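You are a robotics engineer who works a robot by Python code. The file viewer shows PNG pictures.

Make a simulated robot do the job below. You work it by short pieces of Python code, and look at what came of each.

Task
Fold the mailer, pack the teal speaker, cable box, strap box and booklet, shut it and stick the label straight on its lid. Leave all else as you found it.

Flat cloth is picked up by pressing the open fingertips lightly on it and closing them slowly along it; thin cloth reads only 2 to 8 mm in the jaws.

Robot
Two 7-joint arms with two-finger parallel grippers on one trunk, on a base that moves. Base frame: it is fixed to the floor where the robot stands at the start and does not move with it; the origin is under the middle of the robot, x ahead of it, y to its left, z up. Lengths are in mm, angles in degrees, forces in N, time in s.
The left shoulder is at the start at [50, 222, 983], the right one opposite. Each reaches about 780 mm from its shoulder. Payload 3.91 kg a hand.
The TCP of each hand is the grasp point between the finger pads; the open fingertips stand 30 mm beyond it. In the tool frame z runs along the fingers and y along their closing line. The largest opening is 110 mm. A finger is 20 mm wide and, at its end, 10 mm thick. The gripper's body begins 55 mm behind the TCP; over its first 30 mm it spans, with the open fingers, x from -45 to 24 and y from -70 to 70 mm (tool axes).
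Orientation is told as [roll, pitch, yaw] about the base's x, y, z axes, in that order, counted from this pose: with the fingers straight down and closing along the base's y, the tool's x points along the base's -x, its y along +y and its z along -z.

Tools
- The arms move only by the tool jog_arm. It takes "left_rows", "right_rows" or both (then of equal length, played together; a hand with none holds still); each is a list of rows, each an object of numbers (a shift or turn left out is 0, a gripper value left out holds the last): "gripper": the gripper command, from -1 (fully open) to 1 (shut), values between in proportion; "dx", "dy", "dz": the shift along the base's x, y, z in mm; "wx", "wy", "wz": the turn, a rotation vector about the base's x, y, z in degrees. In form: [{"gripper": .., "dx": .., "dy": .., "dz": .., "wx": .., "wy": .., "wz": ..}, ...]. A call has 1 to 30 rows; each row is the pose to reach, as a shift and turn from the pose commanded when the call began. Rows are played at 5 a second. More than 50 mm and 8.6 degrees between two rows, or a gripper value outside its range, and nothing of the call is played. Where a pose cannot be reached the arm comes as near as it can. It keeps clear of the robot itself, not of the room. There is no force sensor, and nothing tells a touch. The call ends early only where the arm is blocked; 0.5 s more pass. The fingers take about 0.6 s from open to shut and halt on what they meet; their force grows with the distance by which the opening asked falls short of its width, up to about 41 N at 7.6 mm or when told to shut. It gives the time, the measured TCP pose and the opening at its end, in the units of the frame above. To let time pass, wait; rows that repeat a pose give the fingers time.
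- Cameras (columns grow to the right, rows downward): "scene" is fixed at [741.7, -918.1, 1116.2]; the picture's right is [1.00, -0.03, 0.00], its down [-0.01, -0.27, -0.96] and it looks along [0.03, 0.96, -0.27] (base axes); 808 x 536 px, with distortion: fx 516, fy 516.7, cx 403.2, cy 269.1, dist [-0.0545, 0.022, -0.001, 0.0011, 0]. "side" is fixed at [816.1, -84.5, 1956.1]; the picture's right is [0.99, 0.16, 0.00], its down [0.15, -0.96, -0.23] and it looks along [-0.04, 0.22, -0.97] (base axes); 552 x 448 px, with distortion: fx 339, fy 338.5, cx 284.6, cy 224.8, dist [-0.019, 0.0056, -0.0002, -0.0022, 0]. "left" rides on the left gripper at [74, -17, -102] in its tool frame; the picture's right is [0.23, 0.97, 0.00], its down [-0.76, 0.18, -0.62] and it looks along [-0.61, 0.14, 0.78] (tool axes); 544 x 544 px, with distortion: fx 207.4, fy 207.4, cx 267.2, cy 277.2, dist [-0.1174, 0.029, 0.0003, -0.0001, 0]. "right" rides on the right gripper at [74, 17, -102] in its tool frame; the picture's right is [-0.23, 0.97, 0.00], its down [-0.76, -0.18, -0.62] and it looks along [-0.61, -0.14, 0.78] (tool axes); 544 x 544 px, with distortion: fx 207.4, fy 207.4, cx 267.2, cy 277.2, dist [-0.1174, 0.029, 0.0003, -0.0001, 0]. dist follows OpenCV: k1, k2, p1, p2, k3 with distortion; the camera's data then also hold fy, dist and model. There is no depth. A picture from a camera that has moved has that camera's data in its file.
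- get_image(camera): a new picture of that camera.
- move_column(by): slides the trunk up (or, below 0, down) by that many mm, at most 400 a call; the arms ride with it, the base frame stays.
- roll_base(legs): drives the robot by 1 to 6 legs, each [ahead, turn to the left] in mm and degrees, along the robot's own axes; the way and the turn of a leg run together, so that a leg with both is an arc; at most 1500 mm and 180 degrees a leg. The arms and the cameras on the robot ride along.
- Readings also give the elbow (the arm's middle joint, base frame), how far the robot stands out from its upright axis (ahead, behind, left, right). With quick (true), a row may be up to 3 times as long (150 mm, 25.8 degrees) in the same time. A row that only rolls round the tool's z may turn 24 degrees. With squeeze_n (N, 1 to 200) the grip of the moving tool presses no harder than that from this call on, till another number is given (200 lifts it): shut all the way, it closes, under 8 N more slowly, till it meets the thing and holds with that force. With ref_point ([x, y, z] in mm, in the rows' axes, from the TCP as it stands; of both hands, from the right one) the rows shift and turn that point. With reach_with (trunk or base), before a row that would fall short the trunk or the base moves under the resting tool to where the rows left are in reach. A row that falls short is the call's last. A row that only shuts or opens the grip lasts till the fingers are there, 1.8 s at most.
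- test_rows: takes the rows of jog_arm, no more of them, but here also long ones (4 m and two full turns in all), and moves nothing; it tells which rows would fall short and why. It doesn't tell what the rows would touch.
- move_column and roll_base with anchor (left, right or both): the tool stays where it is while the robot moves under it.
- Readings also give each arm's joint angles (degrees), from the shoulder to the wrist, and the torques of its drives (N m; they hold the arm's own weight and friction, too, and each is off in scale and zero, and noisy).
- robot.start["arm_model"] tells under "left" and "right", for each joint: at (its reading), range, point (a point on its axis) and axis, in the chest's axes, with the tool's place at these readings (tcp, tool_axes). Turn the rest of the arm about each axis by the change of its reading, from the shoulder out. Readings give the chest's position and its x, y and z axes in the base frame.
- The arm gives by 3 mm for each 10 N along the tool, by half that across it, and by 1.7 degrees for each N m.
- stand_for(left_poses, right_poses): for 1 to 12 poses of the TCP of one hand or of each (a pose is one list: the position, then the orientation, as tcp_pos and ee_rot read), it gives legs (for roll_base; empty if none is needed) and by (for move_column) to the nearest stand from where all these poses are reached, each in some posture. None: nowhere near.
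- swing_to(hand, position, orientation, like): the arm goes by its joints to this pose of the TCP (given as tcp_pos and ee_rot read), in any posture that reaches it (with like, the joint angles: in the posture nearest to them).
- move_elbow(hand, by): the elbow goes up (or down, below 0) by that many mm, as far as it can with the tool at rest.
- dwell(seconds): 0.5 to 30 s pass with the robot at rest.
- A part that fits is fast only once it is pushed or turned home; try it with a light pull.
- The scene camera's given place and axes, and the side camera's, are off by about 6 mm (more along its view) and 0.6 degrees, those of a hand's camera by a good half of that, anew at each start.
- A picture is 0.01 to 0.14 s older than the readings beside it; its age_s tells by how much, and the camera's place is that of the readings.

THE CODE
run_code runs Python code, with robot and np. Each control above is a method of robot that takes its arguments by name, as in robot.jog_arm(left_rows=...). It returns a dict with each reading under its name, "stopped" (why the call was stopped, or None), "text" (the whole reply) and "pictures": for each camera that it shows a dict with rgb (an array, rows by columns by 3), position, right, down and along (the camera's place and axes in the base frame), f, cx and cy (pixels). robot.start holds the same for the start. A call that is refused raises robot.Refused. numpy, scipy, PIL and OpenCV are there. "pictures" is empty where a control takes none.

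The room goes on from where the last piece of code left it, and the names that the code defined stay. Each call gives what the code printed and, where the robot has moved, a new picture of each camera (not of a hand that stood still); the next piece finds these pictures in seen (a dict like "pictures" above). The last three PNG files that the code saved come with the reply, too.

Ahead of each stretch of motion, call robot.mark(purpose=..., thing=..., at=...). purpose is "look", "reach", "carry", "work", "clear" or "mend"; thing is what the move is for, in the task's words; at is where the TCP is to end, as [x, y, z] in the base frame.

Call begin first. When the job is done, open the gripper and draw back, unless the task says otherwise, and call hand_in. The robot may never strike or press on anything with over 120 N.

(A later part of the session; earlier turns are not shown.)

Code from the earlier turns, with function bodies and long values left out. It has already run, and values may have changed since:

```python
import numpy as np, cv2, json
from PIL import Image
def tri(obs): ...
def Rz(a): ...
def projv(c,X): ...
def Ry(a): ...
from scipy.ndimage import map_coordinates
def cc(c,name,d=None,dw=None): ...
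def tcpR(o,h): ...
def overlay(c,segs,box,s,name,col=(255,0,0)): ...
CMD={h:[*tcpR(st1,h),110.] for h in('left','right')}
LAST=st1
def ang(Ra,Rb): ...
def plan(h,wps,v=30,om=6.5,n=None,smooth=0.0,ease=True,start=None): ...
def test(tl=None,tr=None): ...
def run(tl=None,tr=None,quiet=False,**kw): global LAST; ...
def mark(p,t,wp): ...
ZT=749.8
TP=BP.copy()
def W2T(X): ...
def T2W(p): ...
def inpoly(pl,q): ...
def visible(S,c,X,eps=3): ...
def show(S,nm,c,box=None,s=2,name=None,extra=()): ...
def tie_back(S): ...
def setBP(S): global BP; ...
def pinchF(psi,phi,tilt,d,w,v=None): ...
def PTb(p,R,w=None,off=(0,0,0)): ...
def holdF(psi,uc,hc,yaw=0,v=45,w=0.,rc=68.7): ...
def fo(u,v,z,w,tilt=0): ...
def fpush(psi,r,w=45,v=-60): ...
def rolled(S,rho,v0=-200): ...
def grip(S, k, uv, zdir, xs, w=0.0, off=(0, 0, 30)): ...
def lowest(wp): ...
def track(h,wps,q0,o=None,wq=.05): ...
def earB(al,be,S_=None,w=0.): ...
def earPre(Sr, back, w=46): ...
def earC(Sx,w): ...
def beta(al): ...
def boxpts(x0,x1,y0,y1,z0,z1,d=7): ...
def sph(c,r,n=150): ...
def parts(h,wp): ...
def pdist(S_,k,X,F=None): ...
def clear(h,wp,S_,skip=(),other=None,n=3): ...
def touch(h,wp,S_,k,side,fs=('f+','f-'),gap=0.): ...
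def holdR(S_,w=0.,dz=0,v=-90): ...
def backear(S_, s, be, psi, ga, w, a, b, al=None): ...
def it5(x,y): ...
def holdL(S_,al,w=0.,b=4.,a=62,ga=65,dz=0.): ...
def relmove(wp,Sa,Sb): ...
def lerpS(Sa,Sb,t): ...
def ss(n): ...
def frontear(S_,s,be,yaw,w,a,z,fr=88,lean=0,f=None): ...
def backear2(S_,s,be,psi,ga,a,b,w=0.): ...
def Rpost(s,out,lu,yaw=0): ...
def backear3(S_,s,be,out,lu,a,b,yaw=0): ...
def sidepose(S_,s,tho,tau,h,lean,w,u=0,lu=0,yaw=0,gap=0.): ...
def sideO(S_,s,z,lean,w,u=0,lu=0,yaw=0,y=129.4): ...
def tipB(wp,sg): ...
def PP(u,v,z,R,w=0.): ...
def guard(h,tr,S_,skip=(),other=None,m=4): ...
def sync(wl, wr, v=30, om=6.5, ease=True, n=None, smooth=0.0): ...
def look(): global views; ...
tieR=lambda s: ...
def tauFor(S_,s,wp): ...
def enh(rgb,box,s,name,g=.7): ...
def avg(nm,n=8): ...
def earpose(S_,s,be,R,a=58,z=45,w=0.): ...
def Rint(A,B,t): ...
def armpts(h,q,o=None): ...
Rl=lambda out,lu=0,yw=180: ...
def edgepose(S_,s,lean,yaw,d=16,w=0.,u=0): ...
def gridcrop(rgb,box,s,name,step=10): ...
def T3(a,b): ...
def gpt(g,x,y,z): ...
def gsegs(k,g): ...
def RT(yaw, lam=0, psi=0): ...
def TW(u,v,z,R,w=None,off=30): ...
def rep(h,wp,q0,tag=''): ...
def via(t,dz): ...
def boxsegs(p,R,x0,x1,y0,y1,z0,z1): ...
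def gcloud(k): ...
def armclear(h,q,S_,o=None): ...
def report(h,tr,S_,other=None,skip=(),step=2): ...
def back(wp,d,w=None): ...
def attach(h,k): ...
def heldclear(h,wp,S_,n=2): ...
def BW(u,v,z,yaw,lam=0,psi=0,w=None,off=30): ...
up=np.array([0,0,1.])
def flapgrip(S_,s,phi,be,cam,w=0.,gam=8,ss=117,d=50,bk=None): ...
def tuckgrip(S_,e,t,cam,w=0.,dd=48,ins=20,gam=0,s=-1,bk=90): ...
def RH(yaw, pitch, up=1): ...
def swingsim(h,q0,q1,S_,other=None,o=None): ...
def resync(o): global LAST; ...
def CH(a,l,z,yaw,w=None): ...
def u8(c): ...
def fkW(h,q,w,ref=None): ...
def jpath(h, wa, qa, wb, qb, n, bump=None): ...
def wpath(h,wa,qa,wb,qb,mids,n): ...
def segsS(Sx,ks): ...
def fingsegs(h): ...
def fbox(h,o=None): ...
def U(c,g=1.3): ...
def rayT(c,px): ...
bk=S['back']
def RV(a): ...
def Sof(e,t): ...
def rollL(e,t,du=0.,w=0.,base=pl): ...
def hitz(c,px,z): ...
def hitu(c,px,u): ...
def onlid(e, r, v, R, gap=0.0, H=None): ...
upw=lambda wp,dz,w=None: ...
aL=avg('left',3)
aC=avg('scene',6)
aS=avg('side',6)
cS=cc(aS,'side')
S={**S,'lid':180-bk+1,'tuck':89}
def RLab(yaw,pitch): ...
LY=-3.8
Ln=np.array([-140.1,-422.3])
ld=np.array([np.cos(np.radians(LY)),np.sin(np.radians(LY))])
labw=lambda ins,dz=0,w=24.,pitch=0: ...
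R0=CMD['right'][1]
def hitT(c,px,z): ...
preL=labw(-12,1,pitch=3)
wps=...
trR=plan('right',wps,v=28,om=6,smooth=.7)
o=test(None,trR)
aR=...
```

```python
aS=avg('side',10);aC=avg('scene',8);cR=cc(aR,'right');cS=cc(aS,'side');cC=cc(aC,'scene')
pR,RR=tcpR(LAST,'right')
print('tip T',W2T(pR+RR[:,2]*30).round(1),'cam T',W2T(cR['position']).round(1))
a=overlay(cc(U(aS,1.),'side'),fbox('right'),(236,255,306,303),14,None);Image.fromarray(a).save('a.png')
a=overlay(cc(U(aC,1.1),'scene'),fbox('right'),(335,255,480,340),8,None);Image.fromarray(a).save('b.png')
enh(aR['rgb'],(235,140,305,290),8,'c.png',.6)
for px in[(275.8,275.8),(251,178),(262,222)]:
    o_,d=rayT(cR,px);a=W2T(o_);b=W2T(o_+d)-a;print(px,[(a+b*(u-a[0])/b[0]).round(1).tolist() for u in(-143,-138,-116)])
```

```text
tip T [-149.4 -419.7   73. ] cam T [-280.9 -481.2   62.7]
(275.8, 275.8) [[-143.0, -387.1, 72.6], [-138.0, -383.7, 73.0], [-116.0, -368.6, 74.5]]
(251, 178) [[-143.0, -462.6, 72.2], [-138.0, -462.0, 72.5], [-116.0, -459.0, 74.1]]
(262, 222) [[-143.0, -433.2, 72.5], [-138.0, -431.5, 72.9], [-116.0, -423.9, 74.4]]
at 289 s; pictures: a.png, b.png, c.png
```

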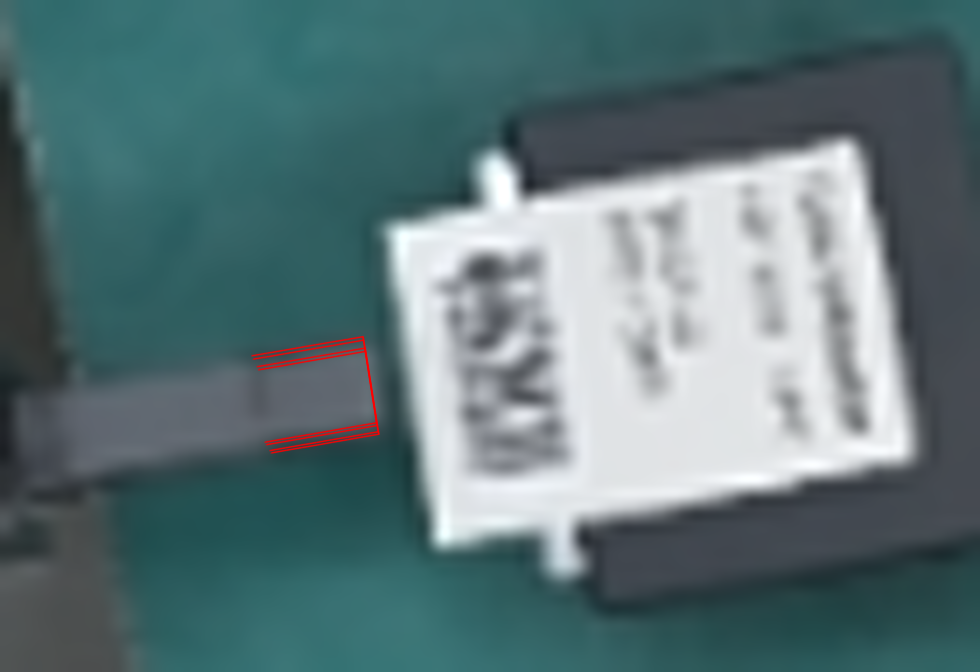

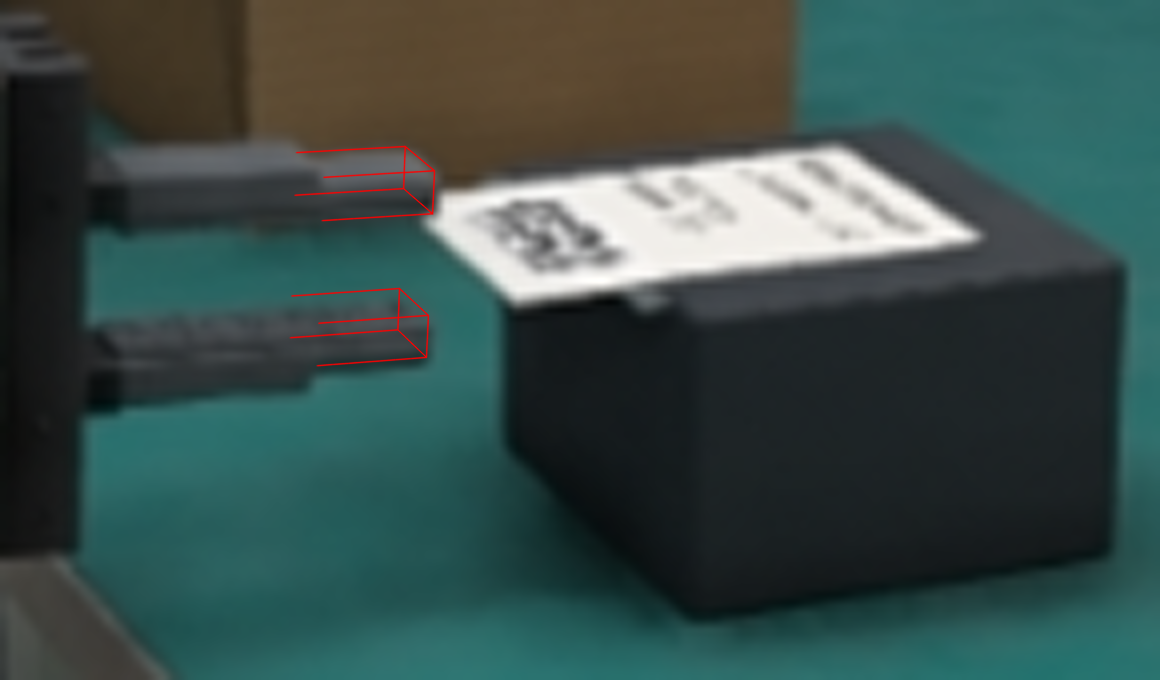

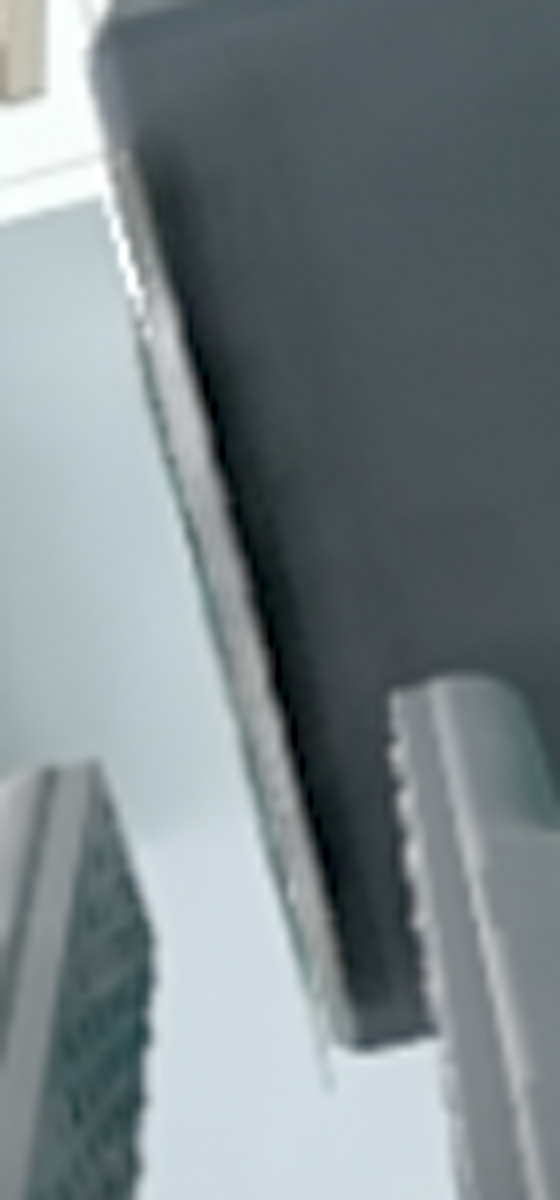

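```python
g=TW(-123.3,-423.8,73.1,RLab(LY,2),24.);p0=tuple(CMD['right'])
tr=[(p0[0]*(1-f)+g[0]*f,Rint(p0[1],g[1],f),w) for f,w in((.25,24.),(.65,22.),(.92,18.),(1.,14.))]
mark('reach','label',g);run(None,tr+[(g[0],g[1],0.)])
pR,RR=tcpR(LAST,'right');print('tip T',W2T(pR+RR[:,2]*30).round(1))
aS0=avg('side',6);aR0=avg('right',2);aC0=avg('scene',4)
if LAST['right_gripper_width']<3:
    bkv=Rz(TP[2])@np.r_[-ld,0]
    tr=[(g[0]+bkv*a+up*b,g[1],0.) for a,b in((1.5,2),(5,7),(10,14),(14,21),(15,24))]
    mark('carry','label',tr[-1]);run(None,tr)
aS=avg('side',8);aC=avg('scene',6);aR=avg('right',2)
enh(np.concatenate([aS0['rgb'][250:310,235:325],aS['rgb'][250:310,235:325]],0),(0,0,90,120),10,'a.png',1)
enh(np.concatenate([aC0['rgb'][245:340,335:485],aC['rgb'][245:340,335:485]],0),(0,0,150,190),7,'b.png')
```

```text
L B [-85.3 181.6 102.9] err [ 0.3 -1.9 -0.8] [ 0.3 -0.2 -0. ] w 11.8 q [ 14  44 -34  78 -38  76 -98] T [8.95, 5.19, 4.91, 3.47, 1.18, 0.37, -0.14]
R B [-141.7 -364.9   76.5] err [2.2 2.9 2.4] [ 0.1 -0.5  0.1] w 0.1 q [  42   72 -124  110  -72  -89   56] T [1.35, 7.22, 0.72, 2.43, 0.19, 0.36, -0.02]
["right joints allow a turn about the tool's z of: [110.0, -230.0]"]
tip T [-121.1 -420.8   75.7]
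L B [-85.  181.3 102.9] err [ 0.6 -2.2 -0.8] [ 0.3 -0.2 -0. ] w 11.8 q [ 14  44 -34  78 -38  76 -98] T [8.92, 5.82, 4.98, 3.63, 1.17, 0.34, -0.12]
R B [-157.6 -366.2   97.9] err [ 1.4  0.5 -0.2] [ 0.4 -0.  -0. ] w 0.1 q [  43   77 -124  116  -74  -88   54] T [2.47, 10.14, 1.57, 3.58, -0.49, -0.78, -0.12]
["right joints allow a turn about the tool's z of: [120.0, -220.0]"]
at 292 s; pictures: scene, right, side, a.png, b.png
```

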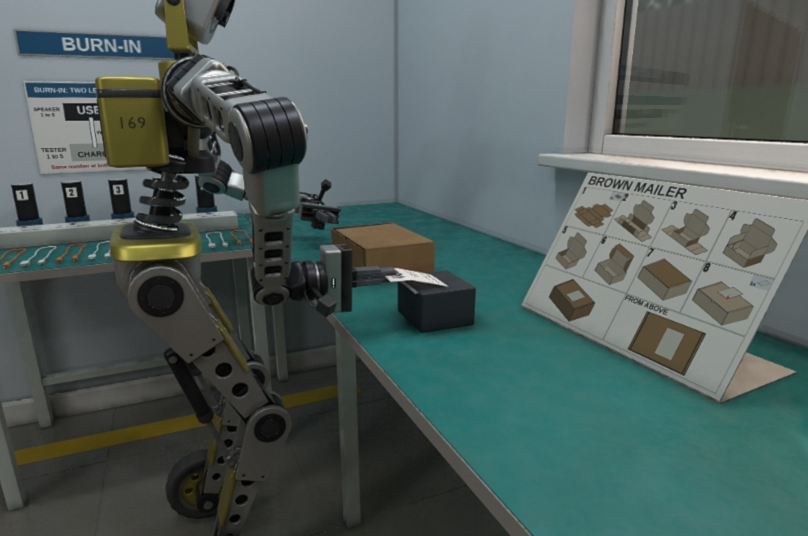

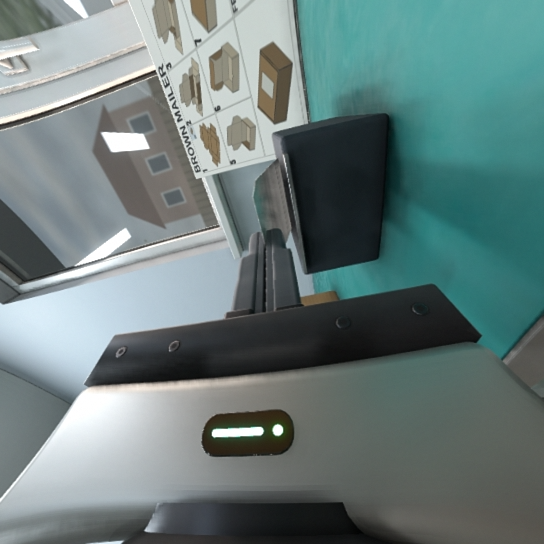

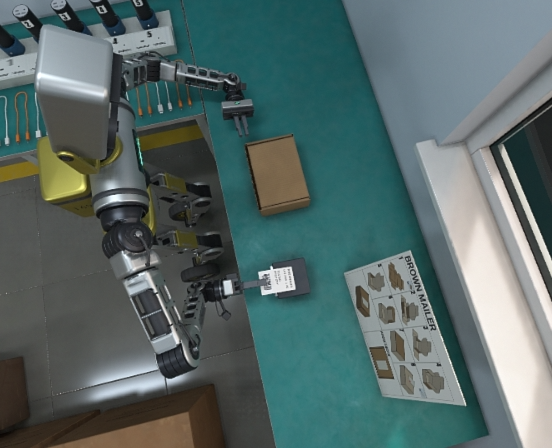

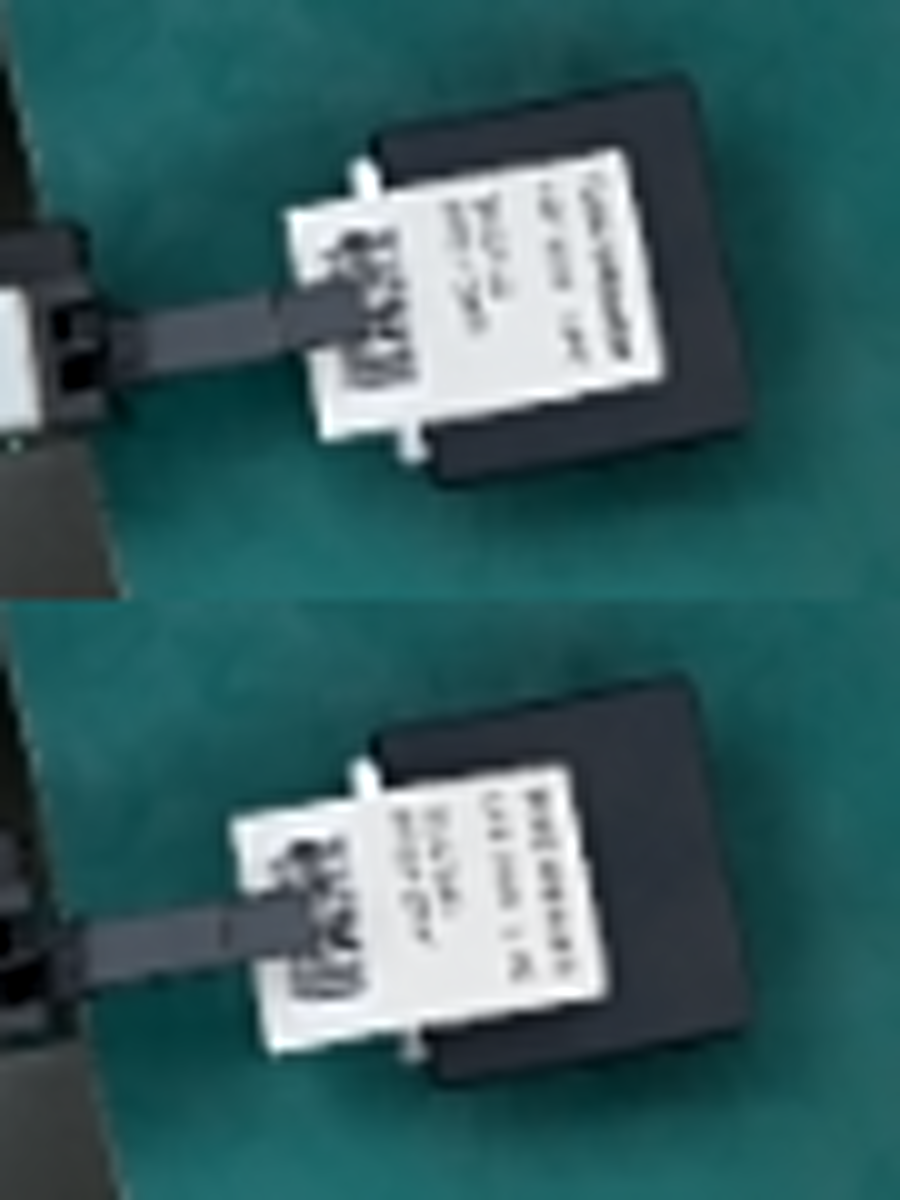

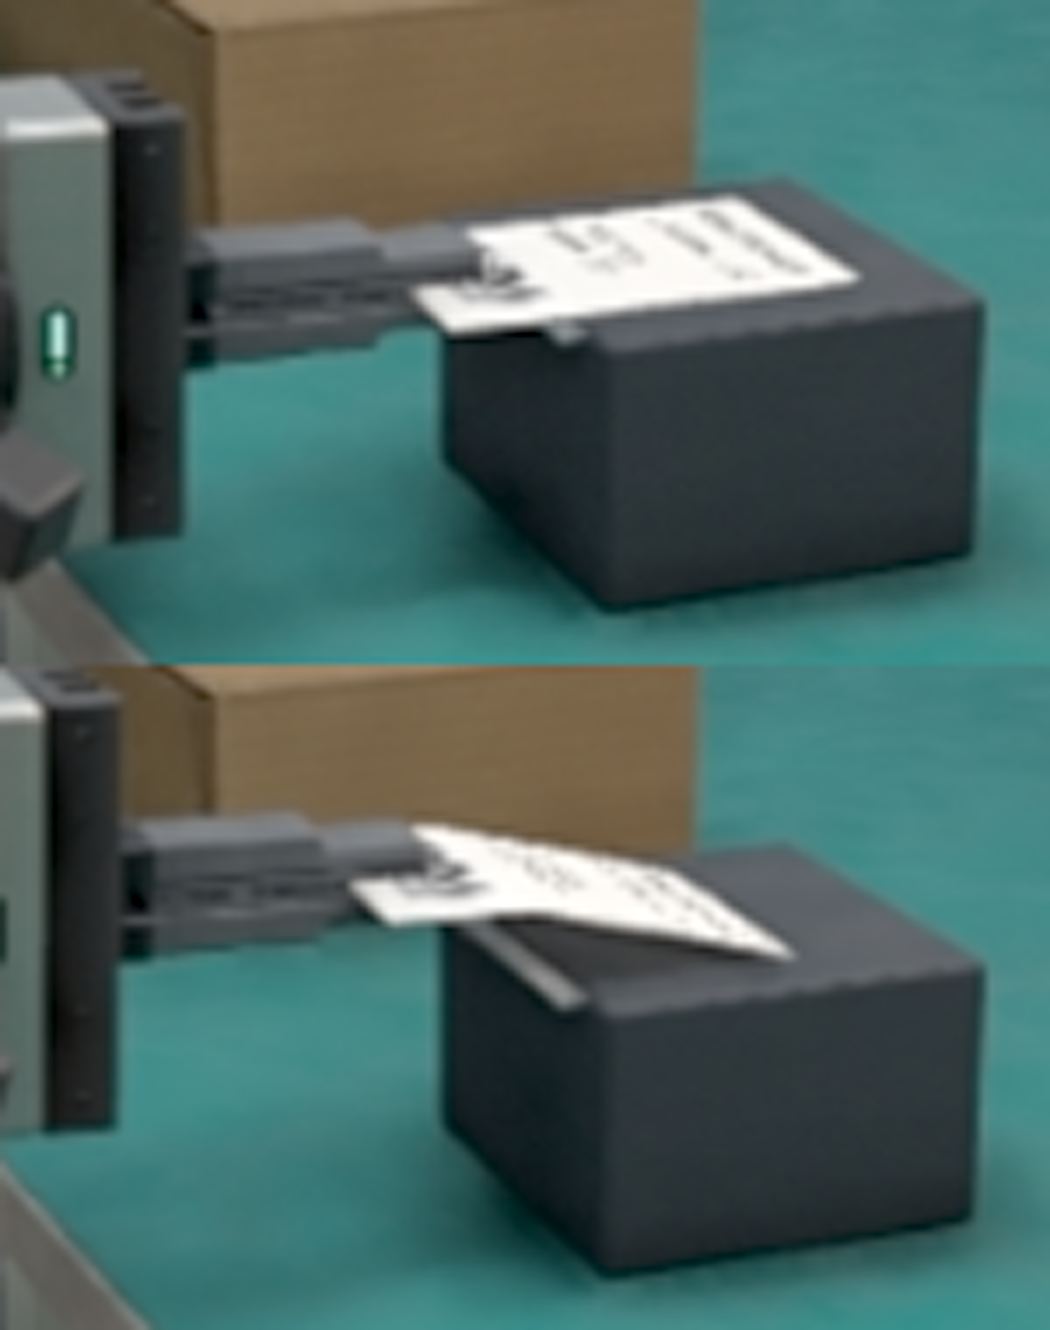

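```python
def edgefit(c,A,B,z,n=25,rng=3.,sign=0):
    # sub-pixel edge between T points A,B at height z; returns T points
    im=cv2.GaussianBlur(c['rgb'].astype('f4'),(0,0),.5);out=[]
    A=np.array(A,float);B=np.array(B,float);z=np.broadcast_to(z,2)
    for f in np.linspace(.08,.92,n):
        zz=z[0]*(1-f)+z[1]*f;X=np.array([T2W([*(A*(1-f)+B*f),zz]),T2W([*(A*(1-f-.01)+B*(f+.01)),zz])]);p=np.stack(projv(c,X),1);t=p[1]-p[0];t/=np.linalg.norm(t);nn=np.array([t[1],-t[0]])
        ts=np.arange(-rng-1,rng+1.01,.1);q=p[0]+ts[:,None]*nn;v=np.stack([map_coordinates(im[...,j],[q[:,1],q[:,0]],order=3,mode='nearest') for j in range(3)],-1)
        if sign: g=sign*(v[20:]-v[:-20]).sum(1)
        else: g=np.linalg.norm(v[20:]-v[:-20],axis=1)
        j=g.argmax();o_,d=rayT(c,p[0]+ts[10:-10][j]*nn);out.append(W2T(o_+d*(ZT+zz-o_[2])/d[2])[:2])
    P=np.array(out);m=P.mean(0);d=np.linalg.svd(P-m)[2][0];d*=np.sign(d@(B-A));r=(P-m)@[d[1],-d[0]];k=abs(r)<max(.3,2*r.std());m=P[k].mean(0);d=np.linalg.svd(P[k]-m)[2][0];d*=np.sign(d@(B-A))
    return m.round(1),round(float(np.degrees(np.arctan2(d[1],d[0]))),2),round(float(r[k].std()),2)
cS=cc(aS,'side')
print('back',edgefit(cS,(74,-171),(74,61),87,rng=1.5));print('front',edgefit(cS,(-97.8,-171),(-95.2,64),84,rng=1))
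print('left',edgefit(cS,(-95.2,64.1),(74,60.7),(84,87),rng=1,sign=1));print('right',edgefit(cS,(-97.8,-171),(74,-171),(84,87),rng=1,sign=-1))
print('left outer',edgefit(cS,(-95.2,75),(74,72),87,rng=1.5));print('right foot',edgefit(cS,(-97.8,-184),(74,-185),0,rng=1.5))
def RLp(p,yaw=0,lu=0):
    c_,s_=np.cos(np.radians(p)),np.sin(np.radians(p));z=np.array([0,-c_,-s_]);x=np.array([0,-s_,c_]);return Rz(TP[2]+yaw)@Ry(-lu)@np.c_[x,np.cross(z,x),z]
hovR=TW(-52,-54,150,RLab(-.6,8),0.)
trR=plan('right',[TW(-135,-415,140,RLab(-3.6,1),0.),TW(-100,-300,152,RLab(-2.6,2),0.),TW(-62,-130,155,RLab(-1.2,6),0.),hovR],v=25,om=5,smooth=.8)
l0=tuple(CMD['left']);hovL=TW(24,10,150,RLp(68),0.)
trL=plan('left',[TW(-70,112,135,Rint(l0[1],hovL[1],.3),6.),TW(-10,55,155,Rint(l0[1],hovL[1],.75),0.),hovL],n=len(trR),smooth=.8)
print(len(trR));report('right',trR,S,trL,step=2);report('left',trL,S,trR,step=2);test(trL,trR)
```

```text
back (array([ 73.9, -56.6]), 89.7, 0.2)
front (array([-96.1, -55.5]), 89.52, 0.23)
left (array([-10.3,  66.4]), -1.14, 0.0)
right (array([ -11.9, -174.5]), -0.01, 0.0)
left outer (array([-10.7,  69.5]), -2.13, 2.14)
right foot (array([ -14.9, -180.6]), 0.09, 0.2)
19
0 [-138. -422.  103.] 0 f+/disp:19 f-/disp:29 arm/disp:166 [  43.   78. -124.  117.  -74.  -88.   53.] 0.0
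2 [-132. -405.  136.] 0 f+/disp:48 f-/disp:62 arm/disp:171 [  45.   82. -123.  124.  -74.  -86.   48.] 0.0
4 [-119. -363.  145.] 0 f+/disp:56 body/disp:61 arm/disp:162 [  46.   76. -121.  129.  -70.  -88.   40.] 0.0
6 [-105. -317.  150.] 0 body/disp:58 f+/disp:72 arm/disp:159 [  47.   68. -119.  131.  -64.  -91.   31.] 0.0
8 [ -93. -270.  152.] 0 body/disp:86 body/table:88 arm/disp:160 [  47.   58. -116.  131.  -59.  -95.   24.] 0.0
10 [ -83. -222.  153.] 0 f+/oR:62 f+/bR:62 arm/disp:154 [  47.   49. -112.  130.  -53.  -98.   17.] 0.0
12 [ -72. -174.  154.] 0 f+/oR:55 f+/bR:55 arm/disp:142 [  47.   39. -109.  127.  -48. -101.   12.] 0.0
14 [ -62. -126.  154.] 0 body/front:49 f+/front:55 arm/disp:126 [  47.   29. -105.  122.  -44. -103.    9.] 0.0
16 [-55. -78. 152.] 0 body/front:43 body/tuck:51 arm/disp:112 [  46.   20. -103.  116.  -41. -103.    6.] 0.0
18 [-52. -54. 150.] 0 body/front:40 body/tuck:48 arm/disp:110 [  46.   16. -102.  112.  -39. -103.    5.] 0.0
0 [-98. 101. 105.] 12 f-/oL:26 f-/bL:26 arm/oL:196 [ 14.  45. -34.  79. -38.  76. -97.] 0.0
2 [-88. 104. 116.] 10 f-/oL:35 f-/bL:35 arm/oL:210 [ 18.  49. -35.  83. -43.  73. -92.] 0.0
4 [-76. 108. 128.] 7 f-/oL:47 f-/bL:47 arm/oL:220 [ 23.  52. -37.  87. -49.  70. -85.] 0.0
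6 [-63. 103. 136.] 5 f-/oL:52 f-/bL:52 arm/oL:224 [ 29.  53. -40.  90. -56.  69. -77.] 0.0
8 [-47.  90. 142.] 4 f-/oL:51 f-/bL:51 arm/oL:217 [ 36.  51. -44.  92. -65.  69. -69.] 0.0
10 [-32.  75. 147.] 2 f-/oL:54 f-/bL:54 arm/oL:215 [ 44.  48. -49.  93. -74.  71. -60.] 0.0
12 [-16.  59. 152.] 1 f-/iL:59 f-/bL:59 arm/oL:218 [ 51.  44. -53.  92. -82.  74. -53.] 0.0
14 [ -0.  41. 153.] 0 f-/lid:63 f+/lid:63 arm/oL:219 [ 58.  38. -58.  90. -90.  78. -47.] 0.0
16 [ 16.  20. 151.] 0 f-/lid:62 f+/lid:62 arm/oL:220 [ 63.  31. -62.  86. -96.  82. -43.] 0.0
18 [ 24.  10. 150.] 0 f-/lid:62 f+/lid:62 arm/oL:219 [ 66.  27. -65.  83. -99.  83. -42.] 0.0
TEST every row is in reach
at 292 s; pictures: scene, side
```

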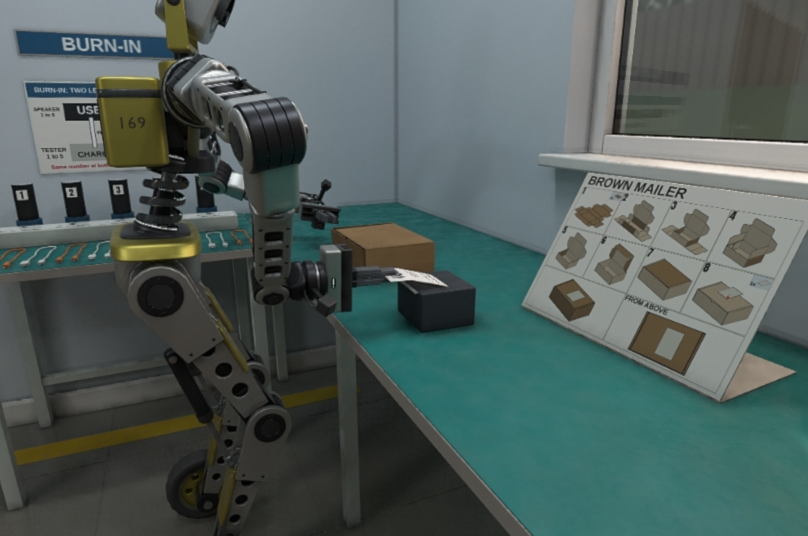

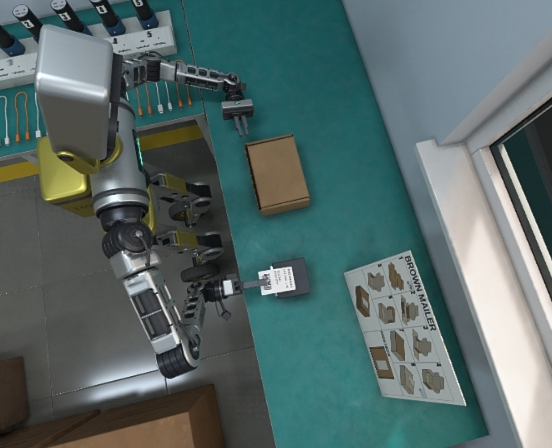

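```python
w1=TW(-135,-412,140,RLab(-3.6,1),0.)
mark('carry','label',hovR);run(None,plan('right',[w1],v=16,om=5))
aS=avg('side',8);aC=avg('scene',6);aR=avg('right',3)
gridcrop(aC['rgb']*.8,(365,225,465,305),10,'a.png',5);gridcrop(aS['rgb']*.8,(245,250,305,300),16,'b.png',5);gridcrop(aR['rgb'],(230,130,350,270),7,'c.png')
```

```text
L B [-84.9 181.2 102.9] err [ 0.6 -2.3 -0.8] [ 0.3 -0.2 -0. ] w 11.8 q [ 14  44 -34  78 -38  76 -98] T [8.8, 5.81, 4.98, 3.62, 1.18, 0.34, -0.12]
R B [-154.2 -356.4  138.9] err [ 1.4 -0.4 -1.6] [ 0.1 -0.5  0.3] w 0.1 q [  45   83 -122  124  -76  -85   50] T [1.9, 9.9, 1.81, 4.07, -0.5, -0.71, -0.11]
["right joints allow a turn about the tool's z of: [120.0, -220.0]"]
at 294 s; pictures: scene, right, side, a.png, b.png, c.png
```

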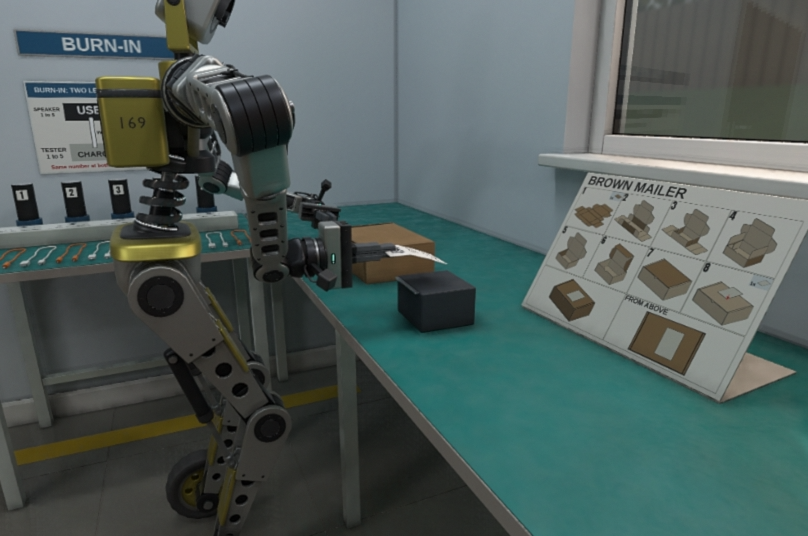

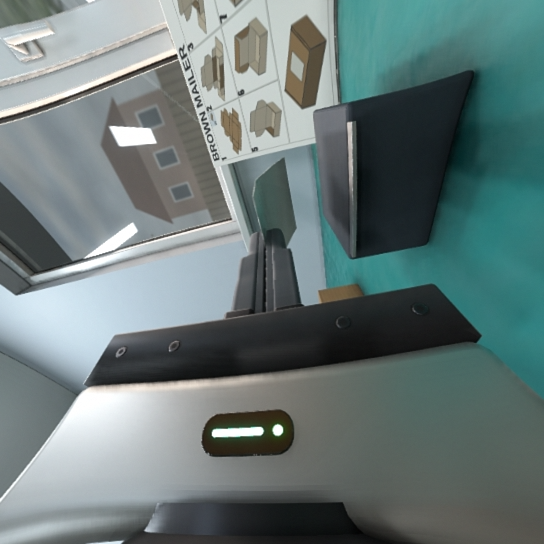

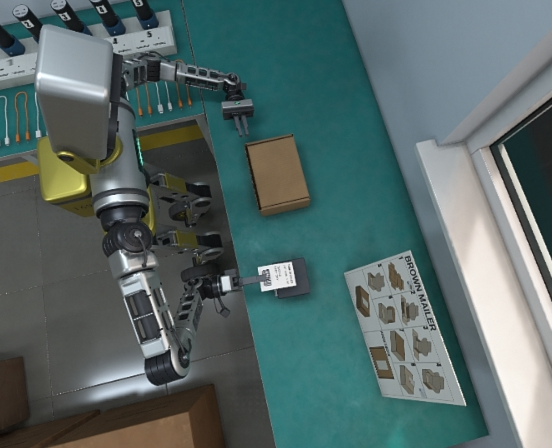

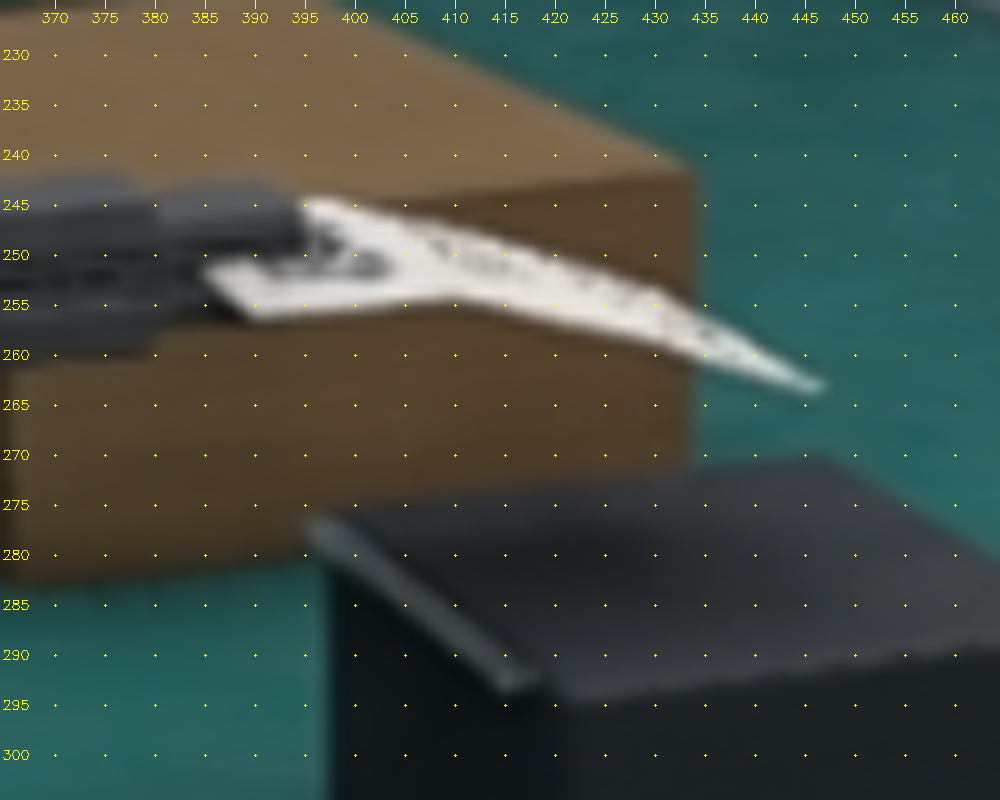

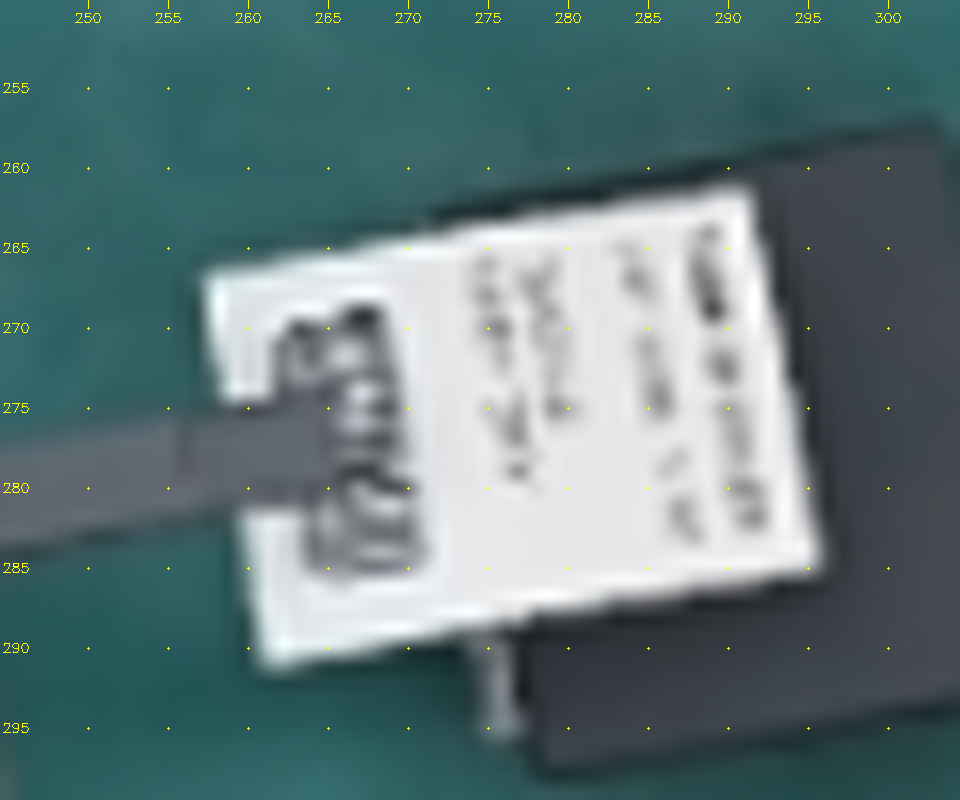

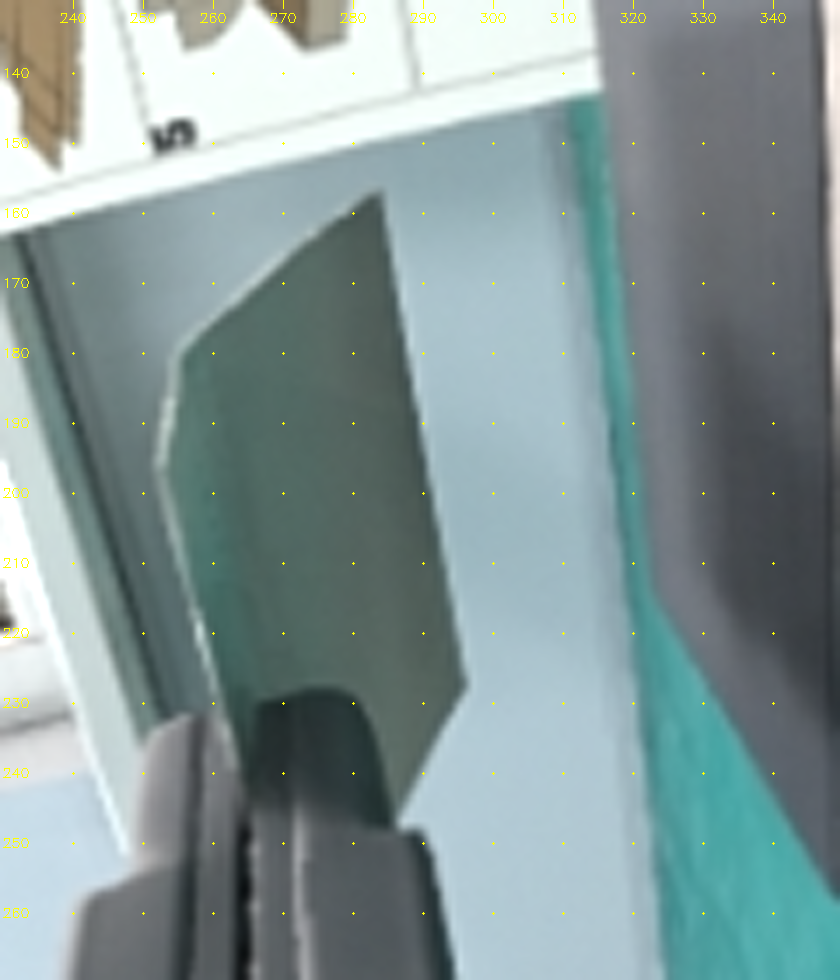

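```python
cR=cc(aR,'right');cS=cc(aS,'side');cC=cc(aC,'scene');pR,RR=tcpR(LAST,'right')
for nm,obs in[('near R',[(cR,251.8,196),(cS,260.8,291.4),(cC,389.5,256.6)]),('far R',[(cR,284,156.3),(cS,295.8,285.3),(cC,447,263.3)]),('far L',[(cR,296.3,227.5),(cS,291.3,261.1)]),('hinge R',[(cR,254.8,180),(cC,410.5,254.6)])]:
    X,e=tri(obs);print(nm,(RR.T@(X-pR)).round(1),np.round(e,1))
for nm,px in[('near L',(257.2,266.3)),('near R',(260.8,291.4))]:
    o_,d=rayT(cS,px);o_=RR.T@(o_-pR);d=RR.T@d;print(nm,(o_-d*o_[1]/d[1]).round(1))
hovR=TW(-52,-54,145,RLab(-.6,7),0.)
trR=plan('right',[TW(-100,-300,150,RLab(-2.6,2),0.),TW(-64,-130,152,RLab(-1.2,5),0.),hovR],v=25,om=5,smooth=.8)
trL=plan('left',[TW(-70,112,135,Rint(l0[1],hovL[1],.3),6.),TW(-10,58,155,Rint(l0[1],hovL[1],.75),0.),hovL],n=len(trR),smooth=.8)
guard('right',trR,S,other=trL,m=15);guard('left',trL,S,m=15);o=test(trL,trR)
if 'every row' in o['text']:
    mark('carry','label',hovR);run(trL,trR)
```

```text
near R [40.5  1.3  9.4] [0.9 0.3 0.9]
far R [ 39.5  24.7 120.5] [0.8 0.9 0.3]
far L [-37.7  24.7 121. ] [0.4 0.4]
hinge R [39.8  1.  48.2] [1.2 1.2]
near L [-38.1   0.   11.2]
near R [40.4  0.   9.8]
TEST every row is in reach
L B [ 38.9  74.1 178.1] err [1.4 0.6 0.3] [ 0.3  0.3 -0.1] w 0.0 q [ 66  27 -65  82 -98  83 -42] T [15.27, 0.35, 6.35, 2.46, 0.44, -0.26, -0.06]
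R B [-67.1   1.2 148.8] err [2.  1.6 0.1] [-0.2  0.   0.1] w 0.1 q [  41   16  -98  110  -44 -100    3] T [5.84, -2.56, 3.11, 5.14, -0.81, 0.07, -0.06]
["left joints allow a turn about the tool's z of: [130.0, -230.0]", "right joints allow a turn about the tool's z of: [180.0, -200.0]"]
at 298 s; pictures: scene, right, left, side
```

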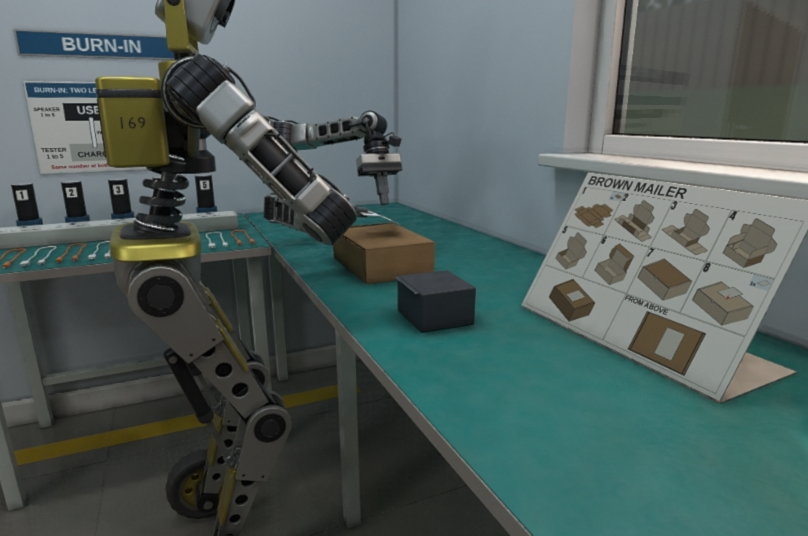

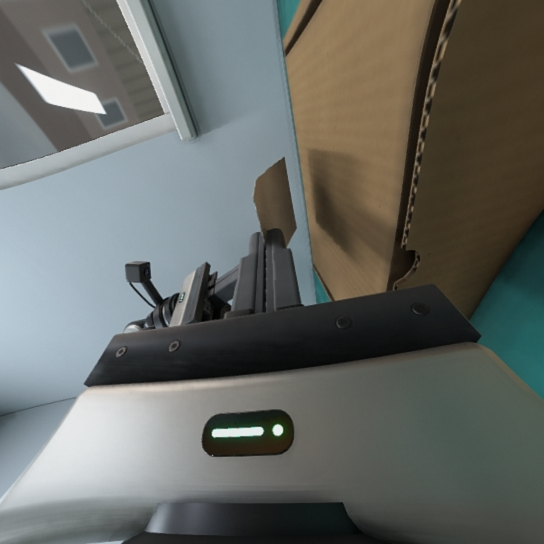

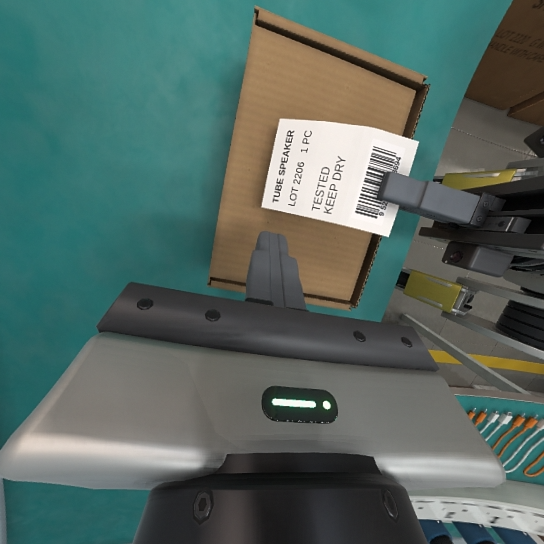

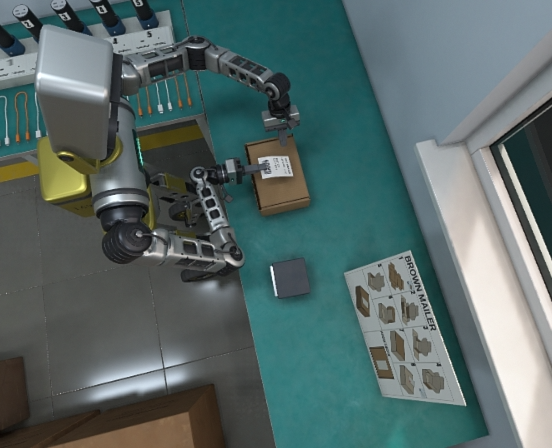

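```python
aL=avg('left',4);aS=avg('side',10);aR=avg('right',3);aC=avg('scene',6)
gridcrop(aL['rgb']*.8,(195,0,440,320),4,'a.png');gridcrop(aS['rgb']*.8,(235,130,320,220),11,'b.png',5)
cL=cc(aL,'left');cS=cc(aS,'side');cR=cc(aR,'right');pR,RR=tcpR(LAST,'right')
LT={'nR':[39.8,0,10.3],'nL':[-37.8,0,10.3],'hR':[39.8,0,48.3],'hL':[-37.8,0,48.3],'fR':[39.5,24.7,120.5],'fL':[-37.7,24.7,121]}
for k,x in LT.items():
    X=pR+RR@x;print(k,W2T(X).round(1),np.round(np.stack(projv(cL,X[None]),1),1),np.round(np.stack(projv(cS,X[None]),1),1))
```

```text
nR [-70.  -92.  147.7] [[416.9 138.7]] [[262.2 177.7]]
nL [-69.3 -14.4 147.4] [[384.3 239. ]] [[257.3 156.5]]
hR [-32.3 -92.4 143.1] [[369.8 123.7]] [[273.4 175.8]]
hL [-31.5 -14.8 142.8] [[340.5 227.3]] [[268.3 154.8]]
fR [ 36.4 -92.8 109.7] [[273.2 114.7]] [[293.1 175.1]]
fL [ 37.6 -15.6 109.4] [[253.  206.9]] [[288.1 154.8]]
at 298 s; pictures: a.png, b.png
```

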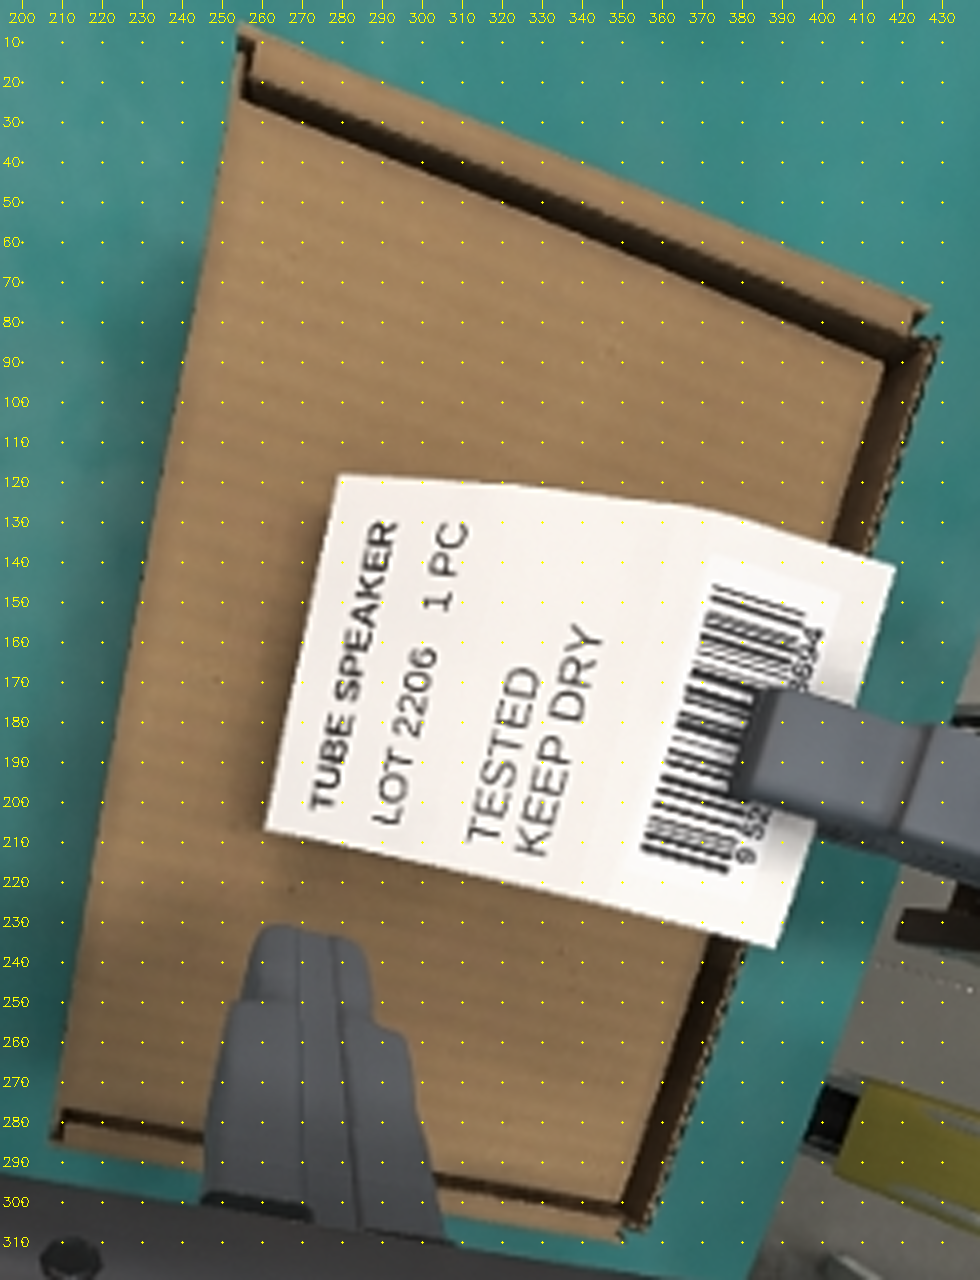

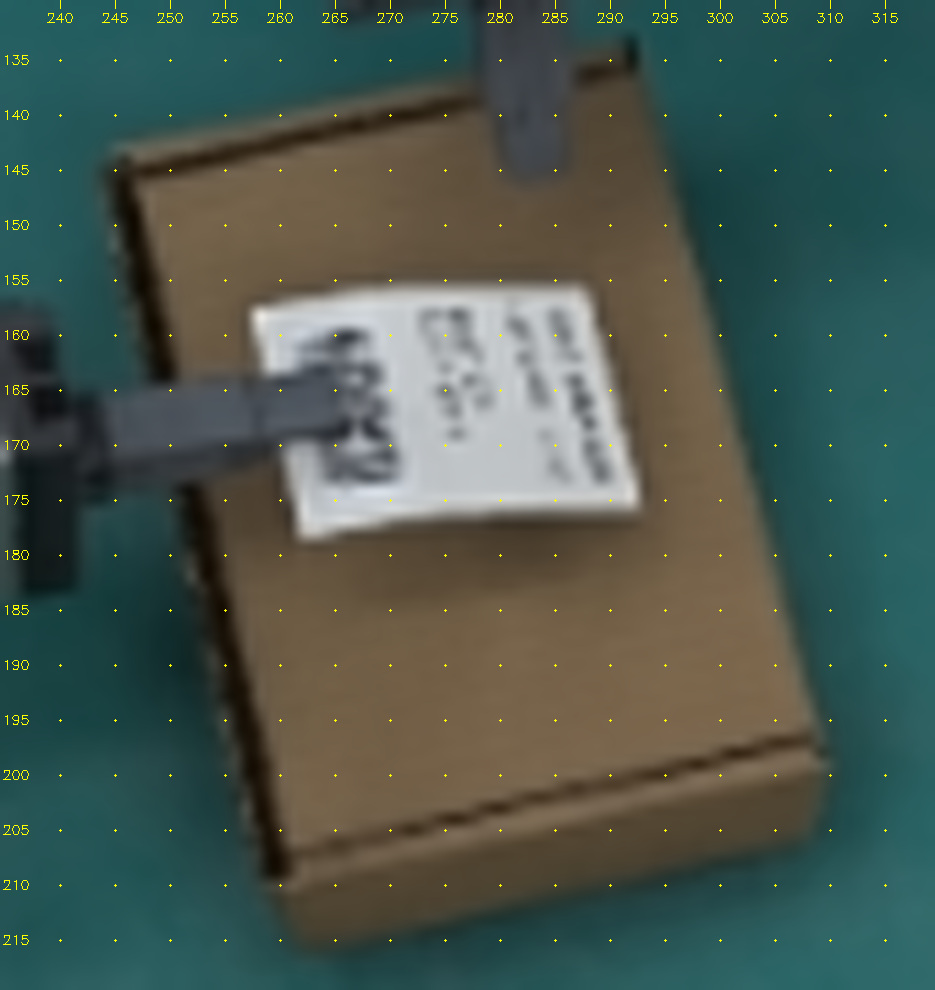

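```python
lidpx={'BR':((254.3,24),87),'FR':((415.2,89.5),84),'FL':((349.6,300),84),'BL':((209.3,276.5),87)}
labpx={'fR':((278.8,118),109.5),'fL':((260.4,207),109.5),'nR':((418.2,141.2),147.5),'nL':((388.2,236.5),147.5)}
Ld={k:hitT(cL,*v) for k,v in lidpx.items()};Lb={k:hitT(cL,*v) for k,v in labpx.items()}
def an(a,b): return round(float(np.degrees(np.arctan2(b[1]-a[1],b[0]-a[0]))),2)
print(Ld,np.mean(list(Ld.values()),0));print('lid yaw',an(Ld['FR'],Ld['BR']),an(Ld['FL'],Ld['BL']),an(Ld['FR'],Ld['FL'])-90,an(Ld['BR'],Ld['BL'])-90)
print(Lb,np.mean(list(Lb.values()),0));print('label yaw',an(Lb['nR'],Lb['fR']),an(Lb['nL'],Lb['fL']),an(Lb['nR'],Lb['nL'])-90,an(Lb['fR'],Lb['fL'])-90)
spx={'fR':(292.8,175.9),'fL':(287.8,155.4),'nR':(261.9,178.6),'nL':(257.3,157.5),'BR':(309,196.2),'FR':(260.6,207.3),'FL':(246.8,145.9),'BL':(292.8,136.3)}
for k in spx:
    px=({**lidpx,**labpx})[k][0];X,e=tri([(cL,*px),(cS,*spx[k])]);print(k,'tri',W2T(X).round(1),np.round(e,1),'side',hitT(cS,spx[k],({**lidpx,**labpx})[k][1]))
print('tool yaw',np.degrees(np.arctan2(*(Rz(-TP[2])@RR[:,2])[[1,0]])),'roll',np.degrees(np.arcsin(RR[2,0])),'tip',W2T(pR+RR[:,2]*30))
```

```text
{'BR': array([  66.9, -167.5,   87. ]), 'FR': array([ -97.3, -167.1,   84. ]), 'FL': array([-97.4,  62.9,  84. ]), 'BL': array([68.9, 62.7, 87. ])} [-14.725 -52.25   85.5  ]
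lid yaw -0.14 -0.07 0.01999999999999602 -0.5
{'fR': array([ 31.3, -91.6, 109.5]), 'fL': array([ 31.2, -16.9, 109.5]), 'nR': array([-71.9, -90.8, 147.5]), 'nL': array([-72. , -17.1, 147.5])} [-20.35 -54.1  128.5 ]
label yaw -0.44 0.11 0.0799999999999983 0.0799999999999983
fR tri [ 33.1 -93.6 105.9] [2. 2.] side [ 34.6 -95.4 109.5]
fL tri [ 33.5 -17.6 111.8] [2.3 2.3] side [ 36.  -17.4 109.5]
nR tri [-72.5 -92.9 144.9] [1.4 1.4] side [-71.6 -94.9 147.5]
nL tri [-70.4 -17.6 148.8] [0.8 0.8] side [-69.9 -17.8 147.5]
BR tri [  70.9 -171.2   82.6] [3.5 3.5] side [  73.7 -172.5   87. ]
FR tri [ -98.4 -169.9   80.8] [1. 1.] side [ -97.5 -171.4   84. ]
FL tri [-95.2  61.9  87.7] [0.3 0.3] side [-95.2  64.1  84. ]
BL tri [72.7 65.3 78.4] [2.7 2.7] side [74.  60.7 87. ]
tool yaw -0.5626560076859386 roll 0.20000000000000134 tip [-50.05534268 -52.39149287 145.14394197]
at 298 s; pictures: none, as the robot has not moved
```

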